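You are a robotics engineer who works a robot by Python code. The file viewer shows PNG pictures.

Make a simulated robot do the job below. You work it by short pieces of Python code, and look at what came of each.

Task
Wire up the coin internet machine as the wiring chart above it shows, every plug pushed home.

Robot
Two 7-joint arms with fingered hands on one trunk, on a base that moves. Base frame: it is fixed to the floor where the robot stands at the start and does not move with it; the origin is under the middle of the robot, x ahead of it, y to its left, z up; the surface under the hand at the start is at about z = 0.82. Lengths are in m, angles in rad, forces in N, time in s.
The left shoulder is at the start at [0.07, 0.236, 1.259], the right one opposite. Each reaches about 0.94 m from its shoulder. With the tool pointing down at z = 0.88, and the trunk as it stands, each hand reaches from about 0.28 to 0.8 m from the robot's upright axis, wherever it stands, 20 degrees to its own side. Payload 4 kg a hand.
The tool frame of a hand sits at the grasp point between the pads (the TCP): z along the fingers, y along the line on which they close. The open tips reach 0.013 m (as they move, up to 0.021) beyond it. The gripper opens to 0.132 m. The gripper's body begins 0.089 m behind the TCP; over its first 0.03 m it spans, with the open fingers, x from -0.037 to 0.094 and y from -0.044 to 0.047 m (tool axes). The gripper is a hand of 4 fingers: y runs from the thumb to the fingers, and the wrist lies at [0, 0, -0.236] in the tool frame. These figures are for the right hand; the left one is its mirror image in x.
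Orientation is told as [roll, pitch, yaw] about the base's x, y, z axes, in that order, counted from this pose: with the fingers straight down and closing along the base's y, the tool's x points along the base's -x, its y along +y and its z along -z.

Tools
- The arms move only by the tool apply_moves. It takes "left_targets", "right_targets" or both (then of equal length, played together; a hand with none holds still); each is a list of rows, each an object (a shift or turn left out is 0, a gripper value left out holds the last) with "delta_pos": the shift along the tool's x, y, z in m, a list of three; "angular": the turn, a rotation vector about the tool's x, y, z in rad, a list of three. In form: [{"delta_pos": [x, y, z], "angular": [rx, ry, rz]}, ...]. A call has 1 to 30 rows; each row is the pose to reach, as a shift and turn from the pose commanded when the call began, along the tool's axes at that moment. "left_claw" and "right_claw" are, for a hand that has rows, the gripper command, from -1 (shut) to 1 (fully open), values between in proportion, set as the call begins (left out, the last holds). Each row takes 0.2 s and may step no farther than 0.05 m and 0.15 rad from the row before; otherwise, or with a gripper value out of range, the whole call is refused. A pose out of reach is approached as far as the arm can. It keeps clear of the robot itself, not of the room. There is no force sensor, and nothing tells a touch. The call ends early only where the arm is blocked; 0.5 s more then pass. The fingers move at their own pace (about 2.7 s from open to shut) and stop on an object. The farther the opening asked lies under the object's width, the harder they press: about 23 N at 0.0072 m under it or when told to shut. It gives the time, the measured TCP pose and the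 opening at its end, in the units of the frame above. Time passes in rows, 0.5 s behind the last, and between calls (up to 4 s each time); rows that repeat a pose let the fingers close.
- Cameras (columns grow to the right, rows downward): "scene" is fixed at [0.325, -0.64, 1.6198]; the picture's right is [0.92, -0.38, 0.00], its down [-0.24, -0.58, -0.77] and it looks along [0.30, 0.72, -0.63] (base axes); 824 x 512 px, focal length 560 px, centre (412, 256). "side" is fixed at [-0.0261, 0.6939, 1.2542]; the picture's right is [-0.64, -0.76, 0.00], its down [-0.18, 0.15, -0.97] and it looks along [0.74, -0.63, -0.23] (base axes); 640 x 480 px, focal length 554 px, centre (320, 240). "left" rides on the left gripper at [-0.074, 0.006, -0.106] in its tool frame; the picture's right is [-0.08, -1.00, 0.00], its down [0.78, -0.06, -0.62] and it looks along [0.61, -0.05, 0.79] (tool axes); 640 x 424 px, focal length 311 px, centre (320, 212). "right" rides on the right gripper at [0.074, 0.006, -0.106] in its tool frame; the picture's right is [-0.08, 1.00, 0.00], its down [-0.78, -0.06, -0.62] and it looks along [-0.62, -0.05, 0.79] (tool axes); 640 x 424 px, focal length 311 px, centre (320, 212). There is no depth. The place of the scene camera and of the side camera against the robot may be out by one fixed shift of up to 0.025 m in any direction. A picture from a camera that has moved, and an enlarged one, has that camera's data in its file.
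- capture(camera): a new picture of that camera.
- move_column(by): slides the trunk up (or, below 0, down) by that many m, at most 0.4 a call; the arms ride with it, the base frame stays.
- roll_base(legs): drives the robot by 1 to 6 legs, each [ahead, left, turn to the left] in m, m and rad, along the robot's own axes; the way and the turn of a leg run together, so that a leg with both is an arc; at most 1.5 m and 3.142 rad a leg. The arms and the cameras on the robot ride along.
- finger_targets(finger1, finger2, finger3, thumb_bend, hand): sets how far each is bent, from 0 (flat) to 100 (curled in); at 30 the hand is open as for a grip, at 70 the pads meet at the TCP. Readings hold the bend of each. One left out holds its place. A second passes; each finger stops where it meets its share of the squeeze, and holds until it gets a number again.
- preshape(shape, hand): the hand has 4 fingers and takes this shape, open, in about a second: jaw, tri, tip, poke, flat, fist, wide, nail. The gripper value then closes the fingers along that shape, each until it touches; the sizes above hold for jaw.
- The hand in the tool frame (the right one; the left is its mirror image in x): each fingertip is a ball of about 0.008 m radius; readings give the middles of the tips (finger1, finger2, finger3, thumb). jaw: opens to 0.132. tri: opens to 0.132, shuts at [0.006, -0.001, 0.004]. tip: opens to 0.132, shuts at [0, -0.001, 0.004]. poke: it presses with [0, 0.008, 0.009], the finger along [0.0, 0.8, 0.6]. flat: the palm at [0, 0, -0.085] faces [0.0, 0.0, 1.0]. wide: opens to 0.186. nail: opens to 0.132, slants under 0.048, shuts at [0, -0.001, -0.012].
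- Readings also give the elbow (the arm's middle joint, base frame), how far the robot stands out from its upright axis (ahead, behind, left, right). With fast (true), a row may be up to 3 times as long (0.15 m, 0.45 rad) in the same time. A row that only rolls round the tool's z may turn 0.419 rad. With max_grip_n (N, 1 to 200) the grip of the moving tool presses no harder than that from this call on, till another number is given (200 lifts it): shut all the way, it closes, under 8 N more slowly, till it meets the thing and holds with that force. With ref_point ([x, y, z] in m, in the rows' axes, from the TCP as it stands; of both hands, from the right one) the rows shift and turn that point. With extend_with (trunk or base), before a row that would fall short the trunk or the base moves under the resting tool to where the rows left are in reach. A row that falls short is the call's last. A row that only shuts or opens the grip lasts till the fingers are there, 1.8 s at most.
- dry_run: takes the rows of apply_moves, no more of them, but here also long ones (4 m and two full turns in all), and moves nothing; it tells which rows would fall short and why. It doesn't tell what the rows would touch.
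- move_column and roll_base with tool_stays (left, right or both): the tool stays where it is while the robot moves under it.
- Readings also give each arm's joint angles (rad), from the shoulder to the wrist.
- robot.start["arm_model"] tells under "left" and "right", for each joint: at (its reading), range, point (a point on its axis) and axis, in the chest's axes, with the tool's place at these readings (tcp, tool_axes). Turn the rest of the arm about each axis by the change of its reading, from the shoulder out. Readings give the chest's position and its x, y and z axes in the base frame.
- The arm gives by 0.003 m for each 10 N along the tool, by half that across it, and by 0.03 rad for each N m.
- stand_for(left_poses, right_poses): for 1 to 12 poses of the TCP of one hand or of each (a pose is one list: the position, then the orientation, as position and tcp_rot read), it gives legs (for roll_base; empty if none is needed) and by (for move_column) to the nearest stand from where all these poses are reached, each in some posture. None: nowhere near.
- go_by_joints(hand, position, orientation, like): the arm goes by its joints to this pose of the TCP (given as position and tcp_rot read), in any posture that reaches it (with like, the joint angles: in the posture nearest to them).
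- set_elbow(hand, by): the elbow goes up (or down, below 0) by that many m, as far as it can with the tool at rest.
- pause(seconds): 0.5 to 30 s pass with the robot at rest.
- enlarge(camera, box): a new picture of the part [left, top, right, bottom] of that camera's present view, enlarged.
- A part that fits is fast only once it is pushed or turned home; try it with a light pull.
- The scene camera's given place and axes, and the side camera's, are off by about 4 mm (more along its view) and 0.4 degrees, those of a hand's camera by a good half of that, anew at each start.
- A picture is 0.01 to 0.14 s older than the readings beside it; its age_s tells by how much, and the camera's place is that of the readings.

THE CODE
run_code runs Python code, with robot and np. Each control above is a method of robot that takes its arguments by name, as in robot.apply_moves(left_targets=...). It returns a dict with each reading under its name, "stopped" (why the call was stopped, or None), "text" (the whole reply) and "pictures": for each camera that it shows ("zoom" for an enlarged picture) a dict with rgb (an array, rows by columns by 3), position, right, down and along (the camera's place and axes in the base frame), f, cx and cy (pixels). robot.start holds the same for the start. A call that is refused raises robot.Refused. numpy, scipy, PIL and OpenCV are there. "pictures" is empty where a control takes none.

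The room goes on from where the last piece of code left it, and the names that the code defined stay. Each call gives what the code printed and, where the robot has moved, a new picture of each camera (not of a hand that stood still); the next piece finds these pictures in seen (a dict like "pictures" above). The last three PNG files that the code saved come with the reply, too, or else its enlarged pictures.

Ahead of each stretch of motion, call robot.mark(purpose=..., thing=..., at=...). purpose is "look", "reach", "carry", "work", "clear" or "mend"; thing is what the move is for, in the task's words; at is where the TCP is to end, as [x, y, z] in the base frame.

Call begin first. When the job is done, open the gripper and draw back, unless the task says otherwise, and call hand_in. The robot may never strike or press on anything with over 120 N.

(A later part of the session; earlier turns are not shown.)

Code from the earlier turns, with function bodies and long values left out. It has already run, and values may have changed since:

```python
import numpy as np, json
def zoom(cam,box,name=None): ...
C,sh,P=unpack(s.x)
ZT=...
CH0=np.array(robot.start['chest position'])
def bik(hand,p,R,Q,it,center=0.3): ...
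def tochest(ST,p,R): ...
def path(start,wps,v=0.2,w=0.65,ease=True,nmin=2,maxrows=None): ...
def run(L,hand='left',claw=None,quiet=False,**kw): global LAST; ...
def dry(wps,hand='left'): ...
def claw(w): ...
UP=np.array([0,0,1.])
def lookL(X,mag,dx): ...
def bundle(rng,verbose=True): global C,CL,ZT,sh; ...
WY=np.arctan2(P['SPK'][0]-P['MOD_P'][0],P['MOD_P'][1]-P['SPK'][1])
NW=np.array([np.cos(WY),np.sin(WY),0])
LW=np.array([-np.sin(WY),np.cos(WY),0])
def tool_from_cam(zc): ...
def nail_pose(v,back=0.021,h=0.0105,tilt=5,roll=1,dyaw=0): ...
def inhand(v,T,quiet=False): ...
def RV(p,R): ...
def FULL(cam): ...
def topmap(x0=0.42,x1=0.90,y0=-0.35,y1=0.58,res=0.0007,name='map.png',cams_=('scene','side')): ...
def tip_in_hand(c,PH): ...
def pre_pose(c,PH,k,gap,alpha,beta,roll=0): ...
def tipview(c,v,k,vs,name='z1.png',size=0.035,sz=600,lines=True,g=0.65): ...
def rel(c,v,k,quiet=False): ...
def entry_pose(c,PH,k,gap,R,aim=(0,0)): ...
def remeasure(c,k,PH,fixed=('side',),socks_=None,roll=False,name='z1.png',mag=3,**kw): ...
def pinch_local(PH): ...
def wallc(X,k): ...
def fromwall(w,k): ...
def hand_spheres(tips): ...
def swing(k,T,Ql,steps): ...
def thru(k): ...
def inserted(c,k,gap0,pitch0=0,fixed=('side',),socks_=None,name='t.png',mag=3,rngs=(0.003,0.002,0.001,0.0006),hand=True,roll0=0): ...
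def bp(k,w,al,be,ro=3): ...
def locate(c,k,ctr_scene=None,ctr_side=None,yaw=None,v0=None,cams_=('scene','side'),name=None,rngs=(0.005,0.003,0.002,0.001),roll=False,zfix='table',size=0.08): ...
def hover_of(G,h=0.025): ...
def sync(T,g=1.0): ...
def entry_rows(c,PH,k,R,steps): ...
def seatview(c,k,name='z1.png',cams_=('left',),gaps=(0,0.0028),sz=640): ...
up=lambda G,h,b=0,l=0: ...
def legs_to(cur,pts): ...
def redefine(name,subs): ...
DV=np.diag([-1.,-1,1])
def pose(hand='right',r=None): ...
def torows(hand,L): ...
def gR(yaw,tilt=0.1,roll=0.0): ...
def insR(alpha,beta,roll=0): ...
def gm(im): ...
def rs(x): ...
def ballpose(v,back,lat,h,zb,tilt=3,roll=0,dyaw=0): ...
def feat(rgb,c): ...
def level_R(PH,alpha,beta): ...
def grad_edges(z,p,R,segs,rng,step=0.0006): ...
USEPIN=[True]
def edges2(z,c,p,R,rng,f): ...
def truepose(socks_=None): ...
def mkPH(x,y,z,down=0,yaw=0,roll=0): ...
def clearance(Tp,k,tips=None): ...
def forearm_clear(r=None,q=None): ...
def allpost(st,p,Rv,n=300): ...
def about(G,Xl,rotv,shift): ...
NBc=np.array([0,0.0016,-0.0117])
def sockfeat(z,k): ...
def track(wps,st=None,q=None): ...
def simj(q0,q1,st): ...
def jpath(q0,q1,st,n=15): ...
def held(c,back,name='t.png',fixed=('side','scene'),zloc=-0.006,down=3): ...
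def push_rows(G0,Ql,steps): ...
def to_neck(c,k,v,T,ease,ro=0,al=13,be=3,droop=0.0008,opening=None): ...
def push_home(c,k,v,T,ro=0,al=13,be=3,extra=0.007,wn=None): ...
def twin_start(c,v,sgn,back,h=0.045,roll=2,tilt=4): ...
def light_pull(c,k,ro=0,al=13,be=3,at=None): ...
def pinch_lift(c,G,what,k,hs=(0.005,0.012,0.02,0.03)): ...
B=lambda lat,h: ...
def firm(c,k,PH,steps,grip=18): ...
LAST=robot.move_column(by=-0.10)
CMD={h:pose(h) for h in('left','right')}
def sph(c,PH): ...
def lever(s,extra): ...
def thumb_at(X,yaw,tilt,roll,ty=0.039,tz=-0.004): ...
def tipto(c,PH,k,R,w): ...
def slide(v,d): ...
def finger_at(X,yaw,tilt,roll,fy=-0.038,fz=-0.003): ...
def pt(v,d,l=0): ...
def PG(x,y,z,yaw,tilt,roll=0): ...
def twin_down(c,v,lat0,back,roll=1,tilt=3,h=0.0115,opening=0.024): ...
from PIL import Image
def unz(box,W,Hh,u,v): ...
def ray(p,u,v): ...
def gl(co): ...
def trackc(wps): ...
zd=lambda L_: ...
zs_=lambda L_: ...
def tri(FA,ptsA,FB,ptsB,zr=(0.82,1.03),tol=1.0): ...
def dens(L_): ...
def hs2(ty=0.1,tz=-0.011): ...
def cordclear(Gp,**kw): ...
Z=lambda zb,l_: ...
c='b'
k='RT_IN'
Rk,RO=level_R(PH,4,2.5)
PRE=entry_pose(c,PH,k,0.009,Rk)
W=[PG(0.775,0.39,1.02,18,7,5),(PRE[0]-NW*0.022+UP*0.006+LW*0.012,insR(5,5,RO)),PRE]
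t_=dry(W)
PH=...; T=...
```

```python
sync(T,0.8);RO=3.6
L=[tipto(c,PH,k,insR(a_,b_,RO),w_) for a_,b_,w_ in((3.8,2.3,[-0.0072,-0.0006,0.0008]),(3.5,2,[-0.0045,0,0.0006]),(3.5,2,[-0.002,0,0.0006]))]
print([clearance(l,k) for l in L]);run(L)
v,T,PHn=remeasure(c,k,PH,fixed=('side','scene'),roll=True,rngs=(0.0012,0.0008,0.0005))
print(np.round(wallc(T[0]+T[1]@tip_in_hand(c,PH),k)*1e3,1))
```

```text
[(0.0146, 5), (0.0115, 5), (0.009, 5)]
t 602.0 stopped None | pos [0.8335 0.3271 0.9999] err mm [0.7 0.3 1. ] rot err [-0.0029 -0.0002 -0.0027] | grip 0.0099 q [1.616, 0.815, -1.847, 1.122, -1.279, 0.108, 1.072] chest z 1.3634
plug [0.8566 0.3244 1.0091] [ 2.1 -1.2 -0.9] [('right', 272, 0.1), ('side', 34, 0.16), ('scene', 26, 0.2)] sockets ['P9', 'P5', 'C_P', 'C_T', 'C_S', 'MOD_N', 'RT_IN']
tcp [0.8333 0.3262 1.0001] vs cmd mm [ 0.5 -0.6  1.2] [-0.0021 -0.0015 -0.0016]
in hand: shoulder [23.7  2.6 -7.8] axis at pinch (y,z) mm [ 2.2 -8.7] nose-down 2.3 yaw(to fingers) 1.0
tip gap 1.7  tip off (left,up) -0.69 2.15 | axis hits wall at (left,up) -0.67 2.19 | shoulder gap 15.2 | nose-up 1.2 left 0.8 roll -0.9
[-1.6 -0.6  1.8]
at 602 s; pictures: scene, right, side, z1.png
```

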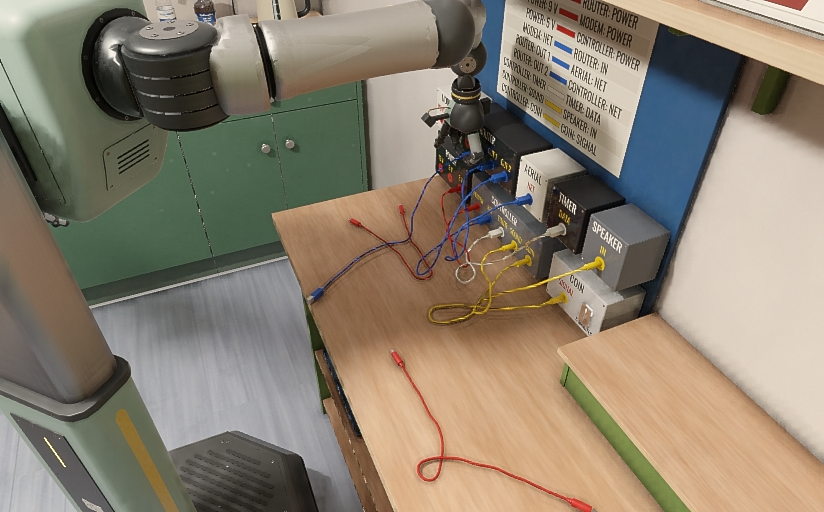

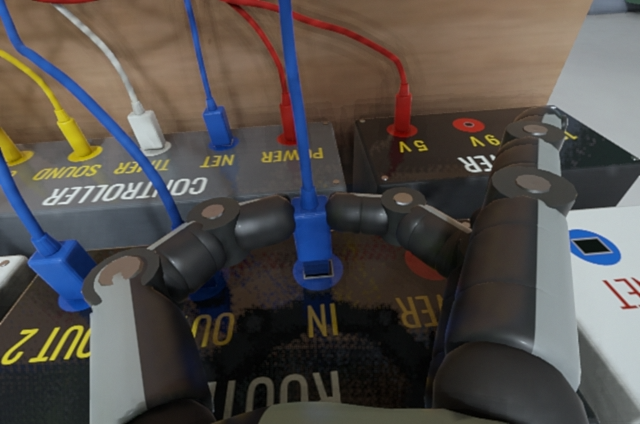

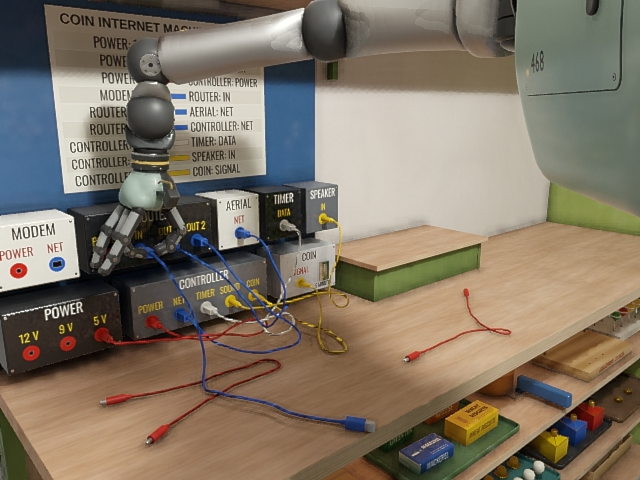

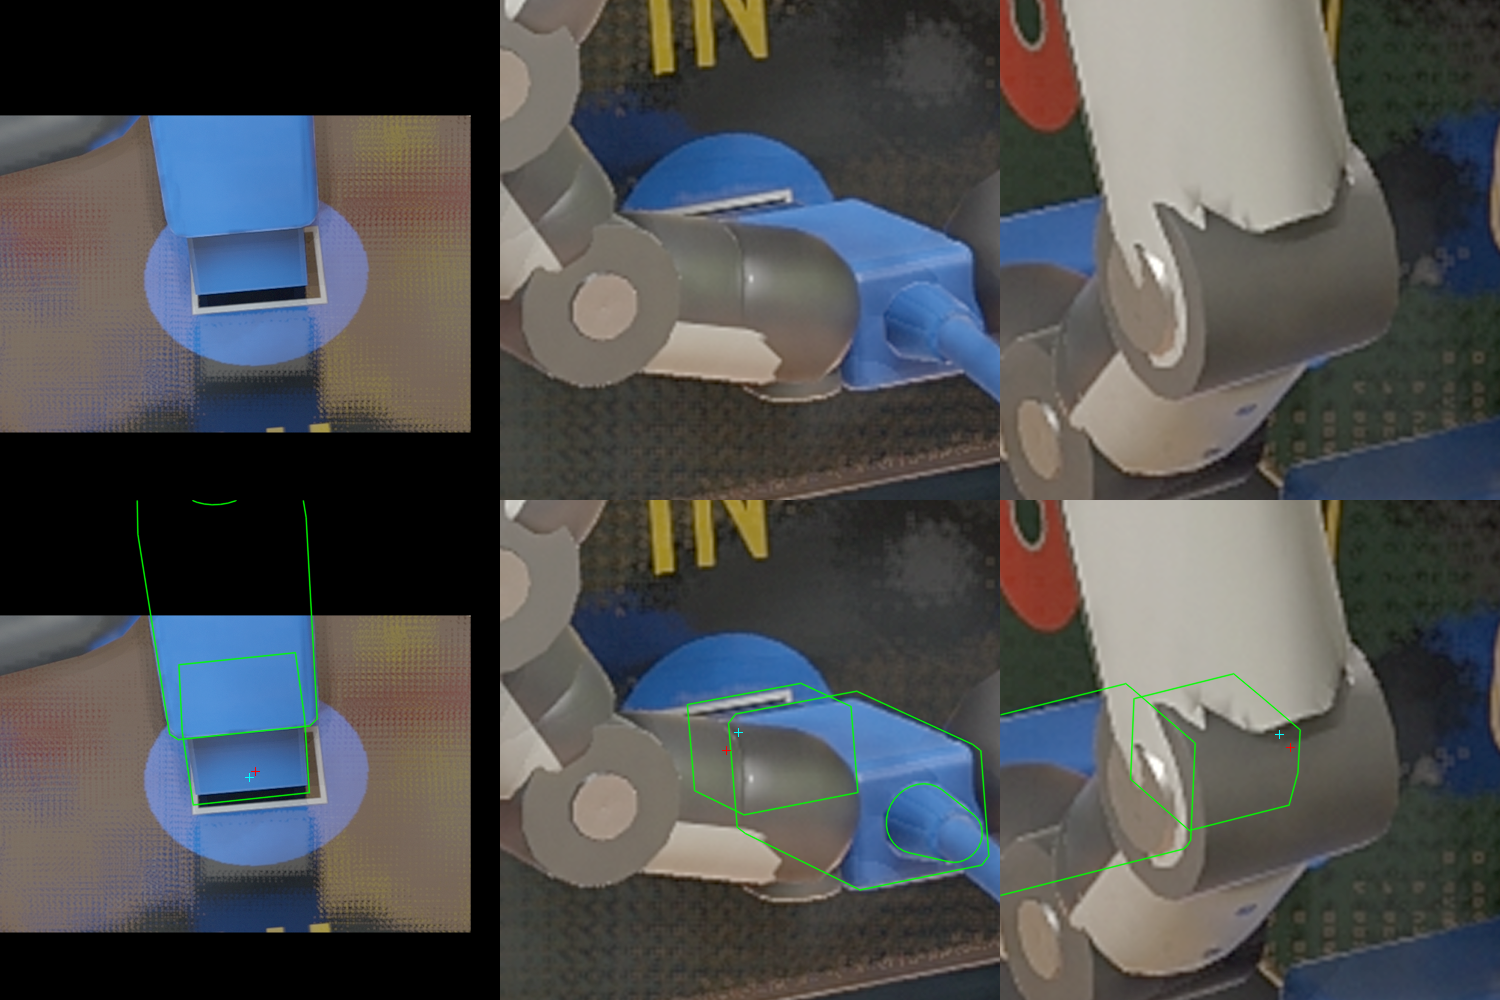

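```python
sync(T,0.9)
L=[tipto(c,PH,k,insR(a_,b_,RO),w_) for a_,b_,w_ in((3.5,2,[-0.0009,0.0001,0.0004]),(3.5,2,[0.0006,0.0001,0.0004]),(3.5,2,[0.0022,0.0002,0.0005]),(3.5,2.3,[0.0038,0.0005,0.0008]))]
print([clearance(l,k) for l in L])
robot.mark(purpose='work',thing='feed the blue plug into ROUTER IN socket',at=L[-1][0].tolist());run(L)
USEPIN[0]=False
v,T,vs=inserted(c,k,0.011,pitch0=1,fixed=('side','scene'),rngs=(0.002,0.001,0.0006));PH2=inhand(v,T)
```

```text
[(0.0079, 5), (0.0064, 5), (0.0048, 5), (0.0035, 5)]
t 603.1 stopped None | pos [0.8377 0.3294 1.0008] err mm [-0.9  2.2  1.7] rot err [-0.0008 -0.0021 -0.0048] | grip 0.0095 q [1.614, 0.799, -1.85, 1.086, -1.278, 0.119, 1.051] chest z 1.3638
plug [0.8606 0.3254 1.0083] [2.1 0.4 0.5] [('right', 172, 0.12), ('side', 31, 0.19), ('scene', 27, 0.26)] sockets ['P9', 'P5', 'C_P', 'C_T', 'C_S', 'MOD_N']
tcp [0.8377 0.3276 1.0002] vs cmd mm [-0.9  0.4  1.1] [-0.0024 -0.0027 -0.0058]
tip gap -2.3  tip off (left,up) 0.23 0.91 | axis hits wall at (left,up) 0.20 0.92 | shoulder gap 11.2 | nose-up -0.4 left 0.8 roll 0.5
in hand: shoulder [23.3  3.  -6.8] axis at pinch (y,z) mm [ 2.5 -8.4] nose-down 4.0 yaw(to fingers) 1.2
at 603 s; pictures: scene, right, side, t.png
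```

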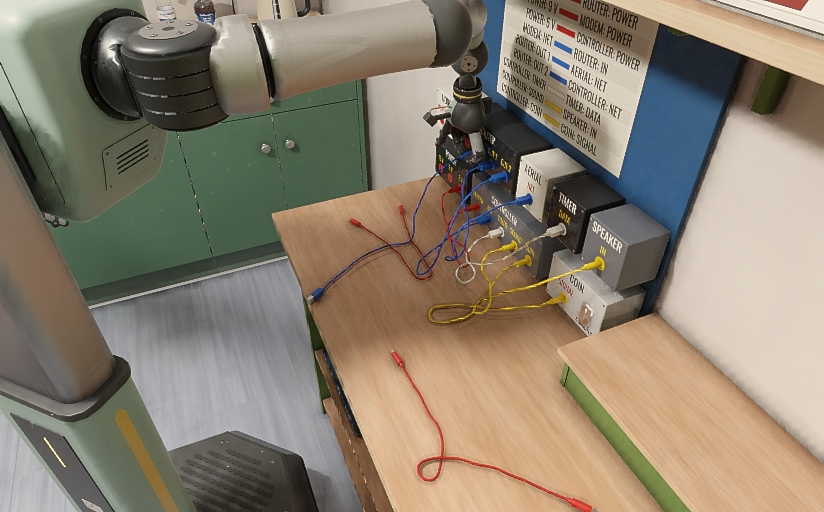

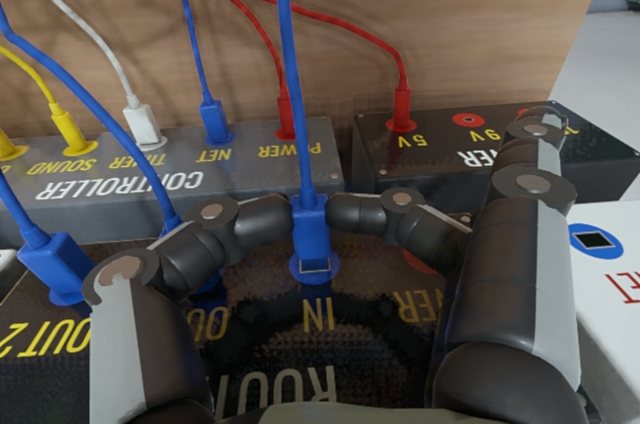

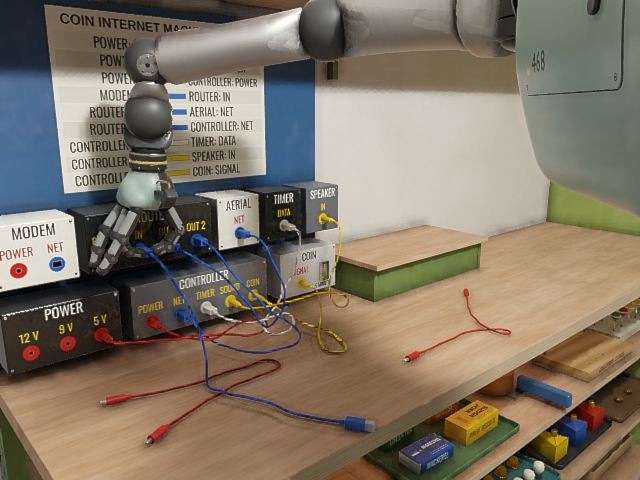

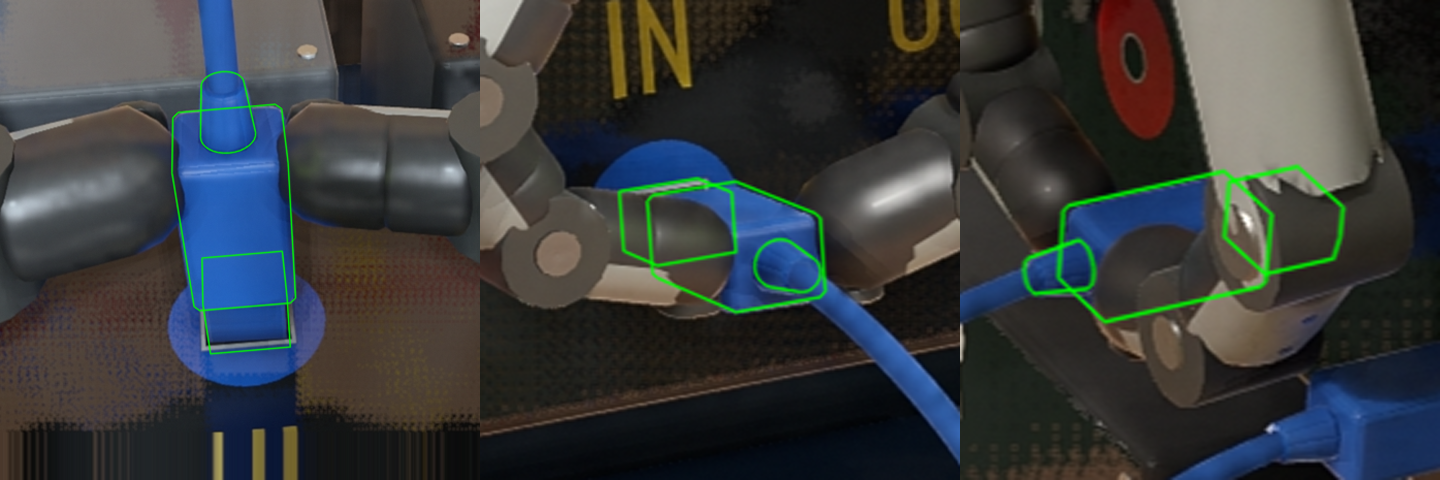

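```python
PH=PH2
firm(c,k,PH,[(0.0003,0.0002,-0.0001,0.3,0,0.4),(0.001,0.0004,-0.0003,0.8,0,0.8),(0.0022,0.0007,-0.0005,1.4,0,1.4),(0.0036,0.001,-0.0007,2,0,2),(0.0052,0.0012,-0.0008,2.5,0,2.5),(0.0066,0.0013,-0.0008,3,0,3)],grip=18)
v,T,vs=inserted(c,k,0.0072,pitch0=0,fixed=('side','scene'),rngs=(0.003,0.002,0.001,0.0006));PH2=inhand(v,T);print(LAST['right_fingertips'],forearm_clear()[1])
```

```text
clear [3.8, 3.7, 3.4, 2.9, 2.1, 1.4]
t 604.8 stopped None | pos [0.8423 0.3276 0.9981] err mm [-3.1 -1.1 -0.2] rot err [-0.0019 -0.0009 -0.0105] | grip 0.0086 q [1.614, 0.826, -1.854, 1.14, -1.243, 0.065, 1.03] chest z 1.363
plug [0.8645 0.3252 1.0078] [ 3.  -2.2 -0.3] [('right', 155, 0.09), ('side', 29, 0.2), ('scene', 26, 0.23)] sockets ['P9', 'P5', 'C_P', 'C_T', 'C_S', 'MOD_N']
tcp [0.8418 0.3269 0.9984] vs cmd mm [-3.6 -1.8  0.1] [-0.0013  0.0015 -0.0111]
tip gap -6.1  tip off (left,up) 0.12 1.02 | axis hits wall at (left,up) -0.06 0.78 | shoulder gap 7.3 | nose-up 2.2 left 1.7 roll -0.3
in hand: shoulder [23.3  3.6 -7. ] axis at pinch (y,z) mm [ 2.3 -8.6] nose-down 4.0 yaw(to fingers) 3.0
[[0.0233, 0.0835, 0.0024], [-0.0001, 0.0101, -0.0113], [-0.023, 0.0778, 0.0033], [-0.0003, -0.0168, -0.0111]] 0.10800958906177272
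at 605 s; pictures: scene, right, side, t.png
```

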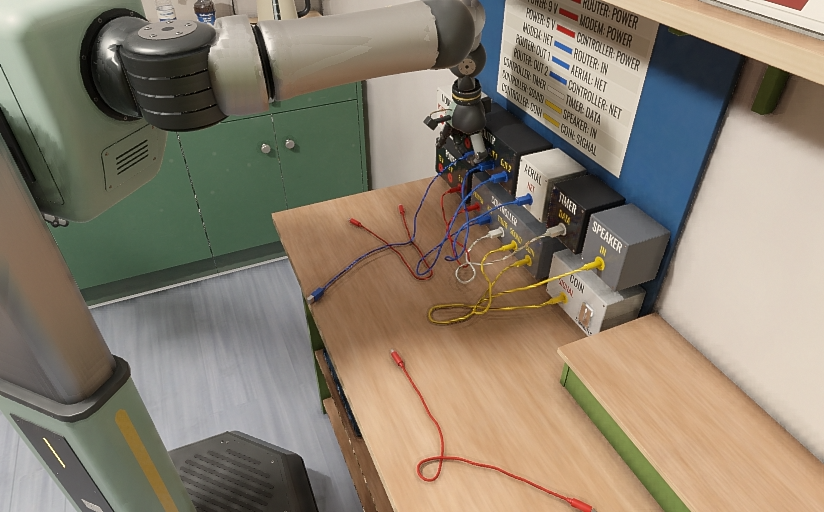

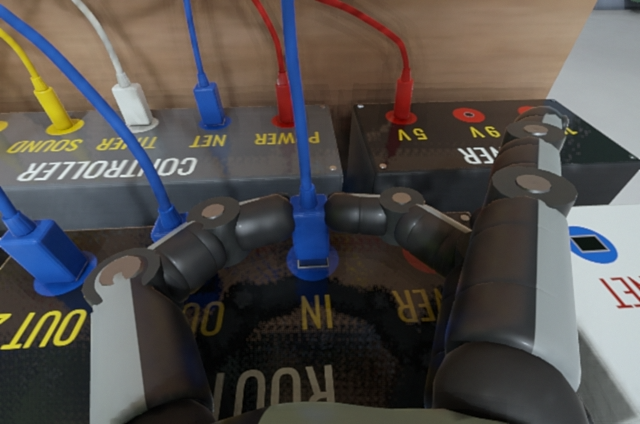

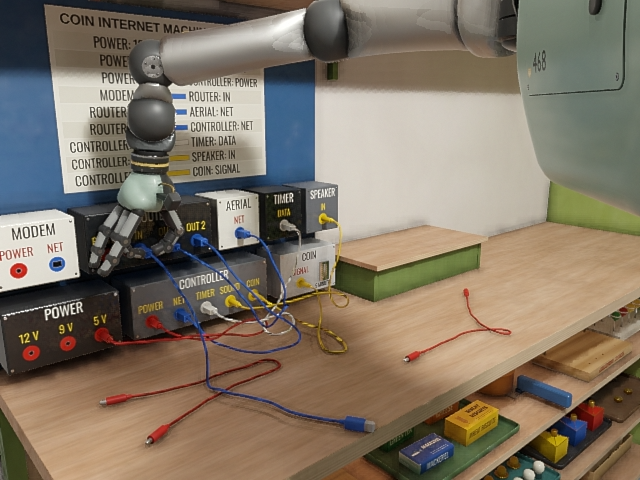

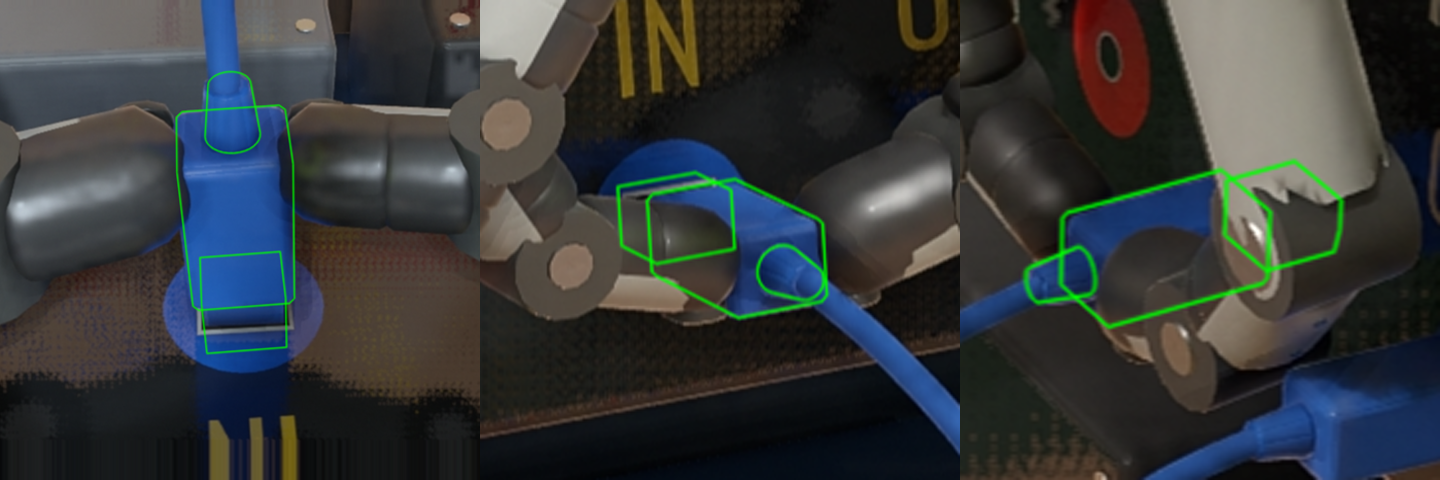

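```python
RO=0;v[3]=WY+np.radians(0.5);v,T=to_neck(c,k,v,T,0.003,ro=RO,al=8,opening=0.021)
```

```text
t 608.1 stopped None | pos [0.83   0.3268 0.9938] err mm [-0.2  1.  -0.2] rot err [ 0.0013 -0.0043 -0.0017] | grip 0.0228 q [1.614, 0.808, -1.857, 1.196, -1.279, -0.007, 1.124] chest z 1.3624
plug [0.8645 0.3255 1.0076] [ 0.8 -2.7 -0.3] [('right', 123, 0.09), ('side', 31, 0.1), ('scene', 15, 0.09)] sockets ['P12', 'P9', 'P5', 'C_P', 'C_N', 'C_T', 'C_S', 'C_C', 'RT_P']
tcp [0.8311 0.3263 0.9942] vs cmd mm [0.9 0.5 0.2] [ 0.0009 -0.0037  0.0005]
tip gap -6.2  tip off (left,up) -0.05 1.00 | axis hits wall at (left,up) -0.00 0.71 | shoulder gap 7.3 | nose-up 2.7 left -0.5 roll -0.3
in hand: shoulder [34.8  3.3 -8.6] axis at pinch (y,z) mm [  1.2 -11.9] nose-down 5.5 yaw(to fingers) 3.5
ball line [-42.2  -0.1  -1.5] neck [-42.5   0.4  -1.3]
at 608 s; pictures: scene, right, side, t.png
```

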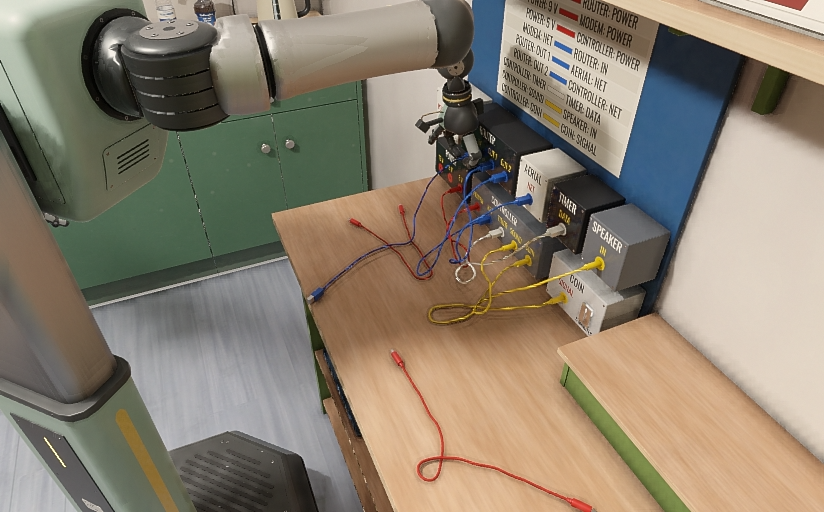

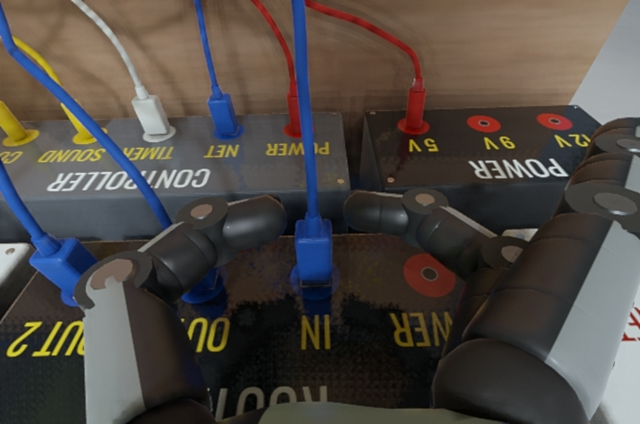

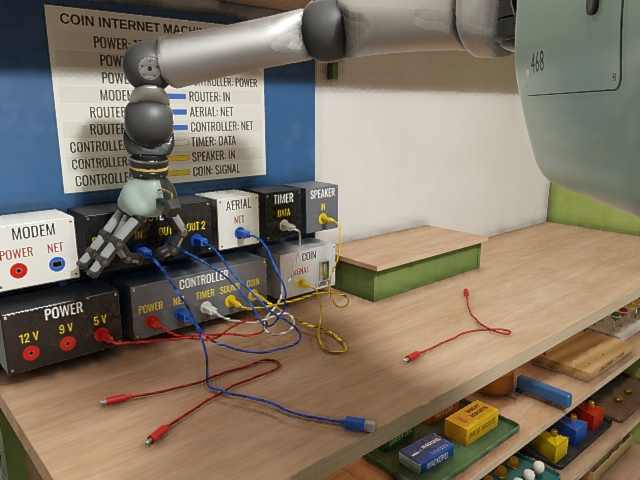

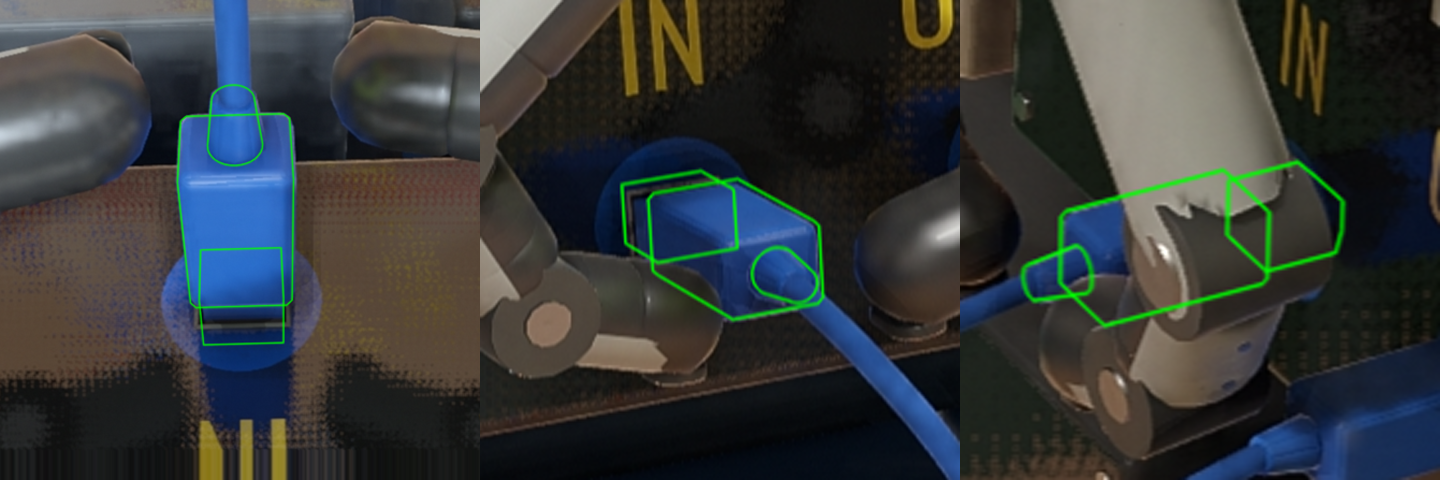

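```python
T=push_home(c,k,v,T,ro=RO,al=8,extra=0.0078);print(forearm_clear()[1])
```

```text
t 610.7 stopped None | pos [0.8373 0.3288 0.9951] err mm [-8.6  2.1 -0.1] rot err [-0.0019 -0.0005  0.0009] | grip 0.0011 q [1.607, 0.784, -1.862, 1.129, -1.276, 0.016, 1.086] chest z 1.3646
right RT_IN (array([ 0. , -0.3, -0.1]), 27, 0.09)
ball line [-35.7   0.6  -1.1] [[0.0229, 0.0798, 0.0035], [0.0003, 0.0057, -0.0129], [-0.0228, 0.0853, 0.0005], [-0.001, -0.0114, -0.0127]]
0.1104840441115796
at 611 s; pictures: scene, right, side, a.png
```

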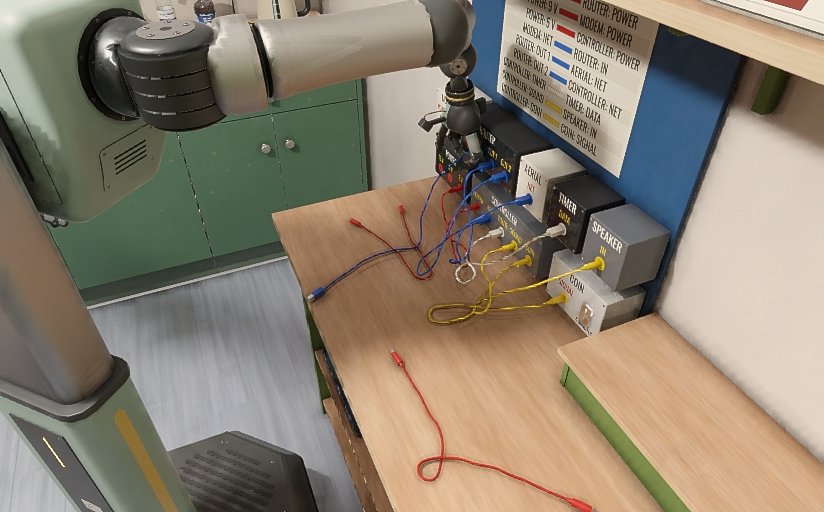

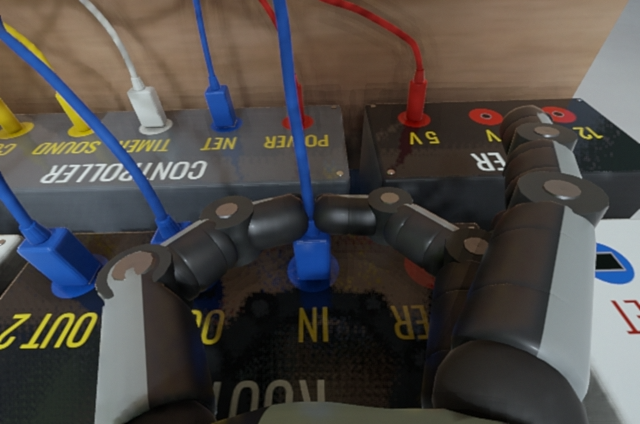

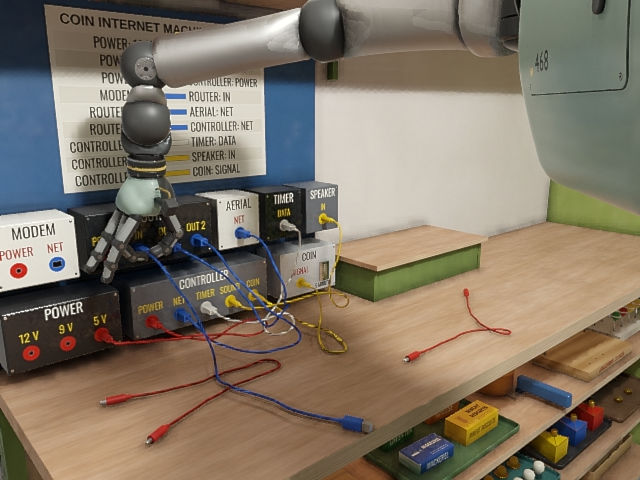

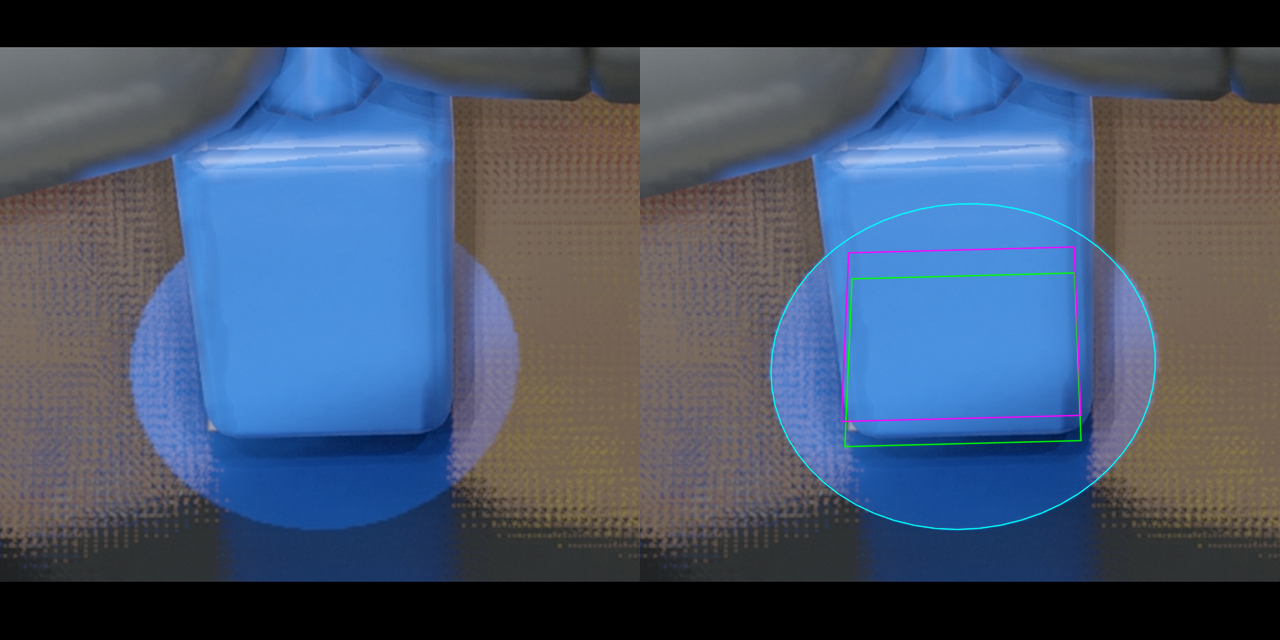

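```python
G0=light_pull(c,k,ro=RO,al=8,at=-0.0368)
seatview(c,k,'a.png');T=truepose();print(np.round(wallc(T[0]+T[1]@NBc,k)*1e3,1))
USEPIN[0]=True
ims=[]
for r0 in(0,np.pi/4,np.pi/2):
    ims.append(locate('b','B1b',v0=np.r_[0.436,0.203,0.8268,np.radians(208),0,r0],roll=True,zfix=None))
Image.fromarray(np.vstack(ims)).save('t.png')
```

```text
right RT_IN (array([-0. , -0.3, -0.2]), 24, 0.06)
[-37.    0.4  -1.2]
B1b [0.4405 0.205  0.8272] [207.4   0.1  13.5] [(48, 0.06), (88, 0.05)]
B1b [0.4405 0.2051 0.8272] [207.3   0.1  13.5] [(49, 0.05), (88, 0.05)]
B1b [0.4403 0.2049 0.8272] [207.4   0.1  84.5] [(52, 0.1), (87, 0.06)]
at 612 s; pictures: scene, side, a.png, t.png
```

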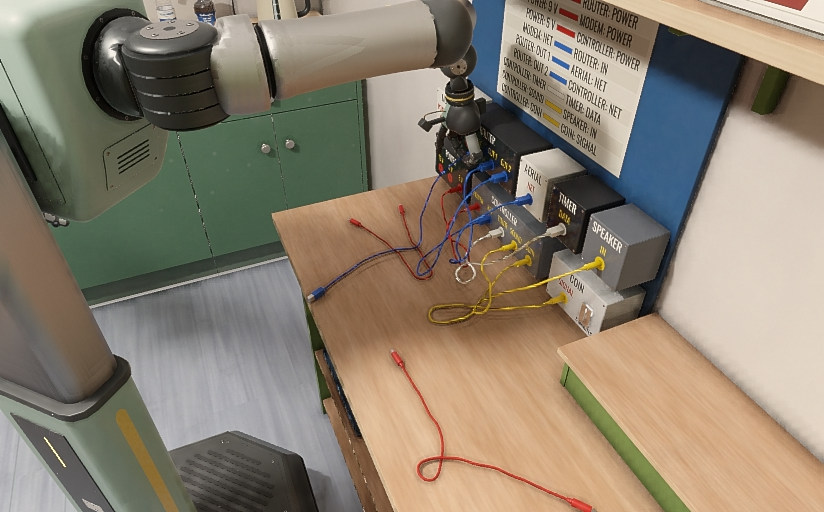

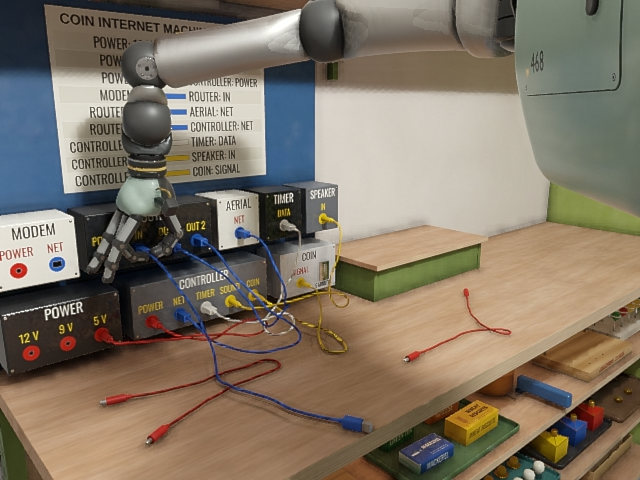

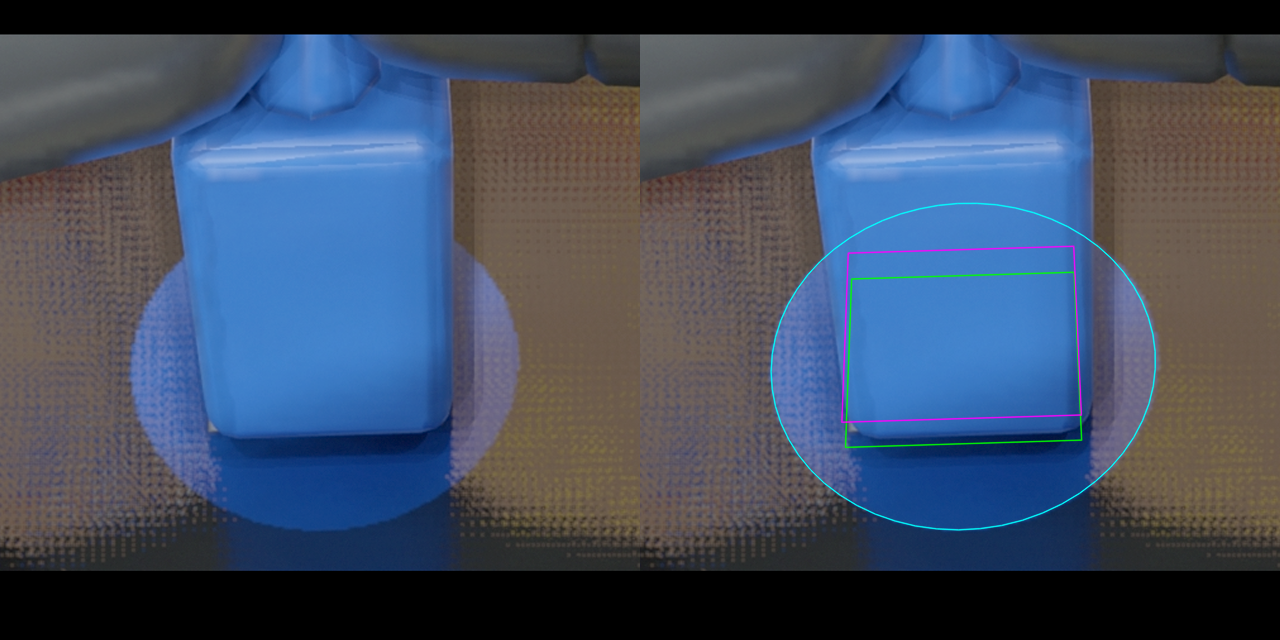

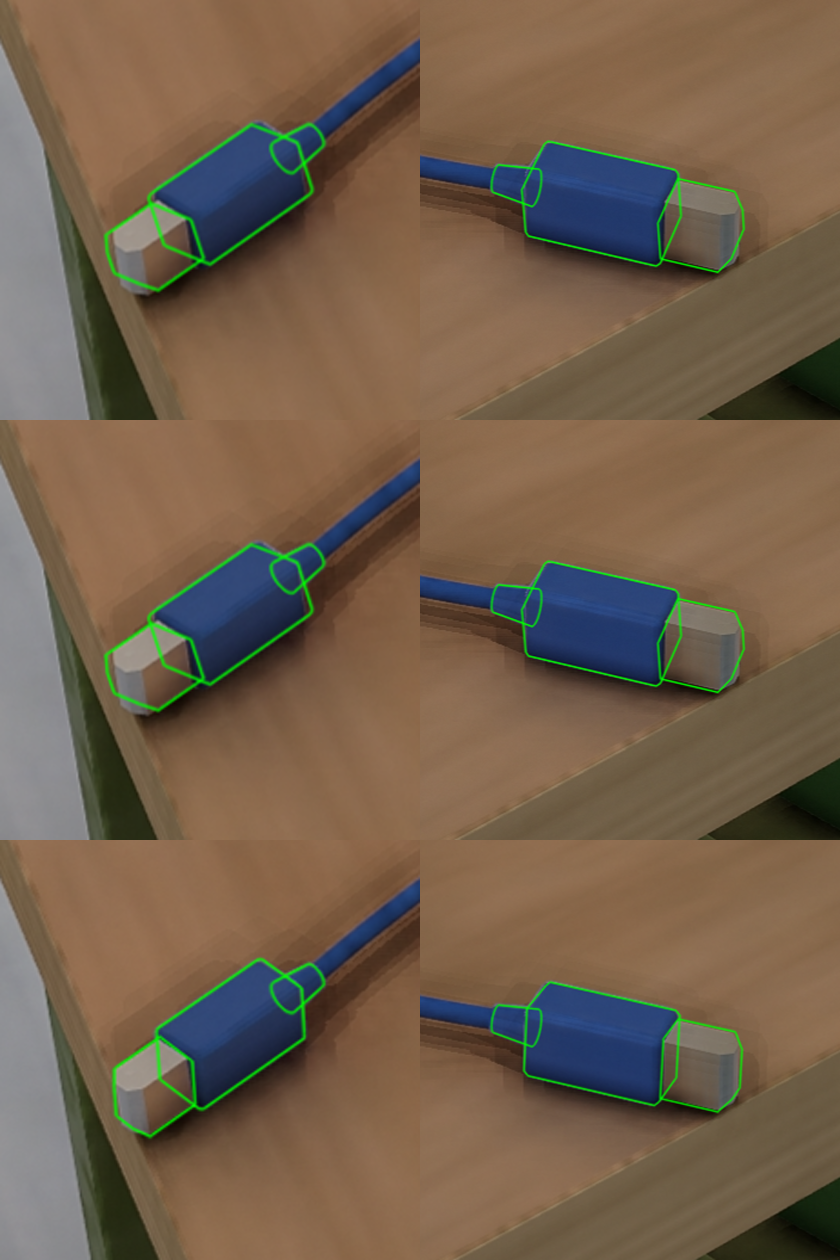

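```python
TG={'R1a':PG(0.7226,0.4266,0.817,76,4,3),'RT_P':(P['RT_P']-NW*0.02-UP*0.01,insR(6,3,3)),'R1b':PG(0.606,0.417,0.817,119,4,3),'P12':(P['P12']-NW*0.02-UP*0.01,insR(9,3,3)),
'R2a':PG(0.542,-0.023,0.817,96,4,3),'P9':(P['P9']-NW*0.02-UP*0.01,insR(9,3,3)),'R2b':PG(0.545,0.11,0.817,-115,4,3),'MOD_P':(P['MOD_P']-NW*0.02-UP*0.01,insR(4,3,3)),'B1b':PG(0.46,0.215,0.818,207,4,3),'MOD_N':(P['MOD_N']-NW*0.02-UP*0.01,insR(4,3,3))}
cz=LAST['chest position'][2]-CH0[2]
for st in[(0.085,0.26,0.8),(0.085,0.30,0.8),(0.085,0.34,0.8),(0.085,0.33,0.95),(0.085,0.40,0.6)]:
    print(st);S_=np.array([[*st,cz]])
    for n_,(p_,R_) in TG.items():
        best=None
        for q0 in([1.2,1.2,-1.6,1.5,-1.1,0,0.9],[0.8,1.5,-1.6,1.8,-0.7,-0.3,2.6],[1.2,1.1,-1.9,1.9,-1.0,-0.3,-1.8]):
            Q,m=bik('right',*tochest(S_,p_,R_@DV),np.array([q0],float),60,center=0.15)
            if best is None or m[0]>best[0]: best=(m[0],Q[0])
        print('  ',n_,round(float(best[0]),2),np.round(best[1],2))
```

```text
(0.085, 0.26, 0.8)
   R1a 0.5 [ 1.27  0.75 -1.86  1.2  -0.97  0.02 -0.05]
   RT_P 0.3 [ 1.71  0.87 -2.04  1.18 -1.16  0.15  1.07]
   R1b 0.47 [ 1.27  0.79 -1.9   1.57 -0.99 -0.13 -0.52]
   P12 0.33 [ 1.35  0.29 -2.24  0.42 -0.88  0.42  1.15]
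   R2a 0.55 [ 0.54  1.79 -1.84  1.97 -0.28 -0.11 -0.88]
   P9 0.45 [ 1.32  0.56 -1.83  0.71 -1.02  0.05  0.96]
   R2b -0.19 [ 0.93  1.51 -1.88  2.11 -0.79 -0.52 -3.  ]
   MOD_P 0.33 [ 1.62  0.37 -2.23  0.59 -1.13  0.52  1.08]
   B1b 0.31 [ 0.99  1.16 -1.89  2.2  -1.03 -0.61 -1.89]
   MOD_N 0.3 [ 1.66  0.6  -2.1   0.88 -1.16  0.32  1.07]
(0.085, 0.3, 0.8)
   R1a 0.51 [ 1.24  0.86 -1.84  1.3  -0.96 -0.01 -0.08]
   RT_P 0.29 [ 1.72  0.98 -2.03  1.26 -1.18  0.12  1.03]
   R1b 0.48 [ 1.24  0.9  -1.88  1.66 -0.99 -0.17 -0.56]
   P12 0.45 [ 1.32  0.5  -1.85  0.64 -1.02  0.08  0.96]
   R2a 0.61 [ 0.49  1.81 -1.88  1.9  -0.19 -0.03 -0.93]
   P9 0.45 [ 1.31  0.7  -1.79  0.89 -1.01 -0.01  0.96]
   R2b -0.66 [ 0.72  1.6  -1.75  2.11 -0.68 -0.49  3.  ]
   MOD_P 0.3 [ 1.65  0.54 -2.11  0.82 -1.16  0.35  1.07]
   B1b 0.28 [ 0.87  1.29 -1.83  2.23 -0.95 -0.64 -2.04]
   MOD_N 0.3 [ 1.69  0.73 -2.08  1.03 -1.16  0.26  1.07]
(0.085, 0.34, 0.8)
   R1a 0.52 [ 1.22  0.97 -1.81  1.38 -0.95 -0.04 -0.12]
   RT_P 0.27 [ 1.72  1.09 -2.    1.32 -1.2   0.08  0.98]
   R1b 0.49 [ 1.2   1.01 -1.85  1.73 -0.98 -0.2  -0.61]
   P12 0.45 [ 1.31  0.66 -1.8   0.84 -1.02 -0.    0.97]
   R2a 0.67 [ 0.39  1.81 -1.89  1.83 -0.08  0.05 -0.95]
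   P9 0.47 [ 1.3   0.82 -1.77  1.02 -1.   -0.05  0.95]
   R2b 0.0 [ 0.76  1.68 -1.87  2.09 -0.57 -0.44  3.  ]
   MOD_P 0.3 [ 1.68  0.68 -2.08  0.99 -1.16  0.28  1.08]
   B1b 0.26 [ 0.76  1.41 -1.79  2.25 -0.83 -0.65 -2.2 ]
   MOD_N 0.3 [ 1.71  0.85 -2.07  1.14 -1.17  0.21  1.05]
(0.085, 0.33, 0.95)
   R1a 0.56 [ 1.13  1.17 -1.75  1.49 -0.91 -0.06 -0.09]
   RT_P 0.2 [ 1.66  1.34 -1.87  1.41 -1.26 -0.    0.96]
   R1b 0.53 [ 1.09  1.2  -1.78  1.82 -0.94 -0.23 -0.6 ]
   P12 0.47 [ 1.28  0.91 -1.76  1.03 -1.   -0.05  1.03]
   R2a 0.71 [-0.03  1.76 -1.85  1.8   0.31  0.05 -0.79]
   P9 0.49 [ 1.24  1.06 -1.72  1.16 -0.98 -0.08  1.  ]
   R2b 0.01 [ 0.76  1.78 -2.06  2.11 -0.37 -0.43  2.99]
   MOD_P 0.28 [ 1.71  0.94 -2.06  1.14 -1.19  0.19  1.11]
   B1b 0.23 [ 0.6   1.53 -1.79  2.28 -0.62 -0.67 -2.24]
   MOD_N 0.25 [ 1.73  1.1  -2.03  1.27 -1.21  0.13  1.06]
(0.085, 0.4, 0.6)
   R1a 0.5 [ 1.27  0.8  -1.86  1.29 -0.97 -0.   -0.22]
   RT_P 0.31 [ 1.71  0.87 -2.04  1.21 -1.15  0.16  0.9 ]
   R1b 0.47 [ 1.25  0.88 -1.9   1.68 -1.   -0.17 -0.71]
   P12 0.45 [ 1.33  0.44 -1.85  0.69 -1.02  0.06  0.85]
   R2a 0.77 [ 0.6   1.76 -1.79  1.71 -0.4   0.11 -1.13]
   P9 0.46 [ 1.32  0.62 -1.81  0.88 -1.01 -0.    0.84]
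   R2b 0.13 [ 0.72  1.6  -1.67  2.   -0.71 -0.4   2.87]
   MOD_P 0.32 [ 1.66  0.47 -2.11  0.86 -1.15  0.35  0.99]
   B1b 0.31 [ 0.86  1.37 -1.81  2.2  -0.91 -0.6  -2.36]
   MOD_N 0.32 [ 1.69  0.63 -2.08  1.02 -1.15  0.28  0.97]
at 612 s; pictures: none, as the robot has not moved
```

```python
robot.mark(purpose='clear',thing='blue plug in ROUTER IN socket',at=[0.72,0.29,1.025])
W=[PG(0.77,0.315,1.028,18,8,3),PG(0.71,0.285,1.02,50,6,3)]
print(dry([up(G0,0.02,0.01)]+W)[:200],trackc([up(G0,0.02,0.01)]+W))
run([G0]*2+[up(G0,0.008,0.003),up(G0,0.02,0.01)],claw=claw(0.026),max_grip_n=200,quiet=True)
run(path(CMD['right'],W,v=0.15))
cur=LAST['robot x, y, heading'];legs=legs_to(cur,[(0.085,0.32,0.8)]);print(cur,legs)
robot.mark(purpose='reach',thing='red plug for ROUTER POWER',at=[0.7226,0.4266,0.817])
r=robot.roll_base(legs=legs);LAST=r;CMD={h:pose(h) for h in('left','right')};print(r['stopped'],r['robot x, y, heading'],r['right_position'],r['left_position'],r['chest position'])
```

```text
every row is in reach
right fingertips at the last pose, as now bent (base frame): [[0.635, 0.32, 1.019], [0.704, 0.289, 1.033], [0.661, 0.358, 1.026], [0.717, 0.278, 1.033]] (array([ 1.86,  1.07, -2.08,  1.8 , -1.18,  0.06,  0.64]), 'margin', np.float64(0.18), 'shelf', 0.092, 0.102)
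t 616.2 stopped None | pos [0.7082 0.2867 1.0199] err mm [-1.8  1.7 -0.1] rot err [-0.0053  0.0024 -0.0013] | grip 0.0262 q [1.768, 1.098, -1.939, 1.799, -1.253, 0.026, 0.625] chest z 1.3647
[0.0864, 0.169, 0.798] [[0.1072391375393074, 0.10631432161667445, 0.0020000000000000018]]
None [0.0841, 0.3179, 0.797] [0.7061, 0.441, 1.0195] [-0.1598, 0.877, 0.812] [0.086, 0.3236, 1.3647]
at 618 s; pictures: scene, right, left, side
```

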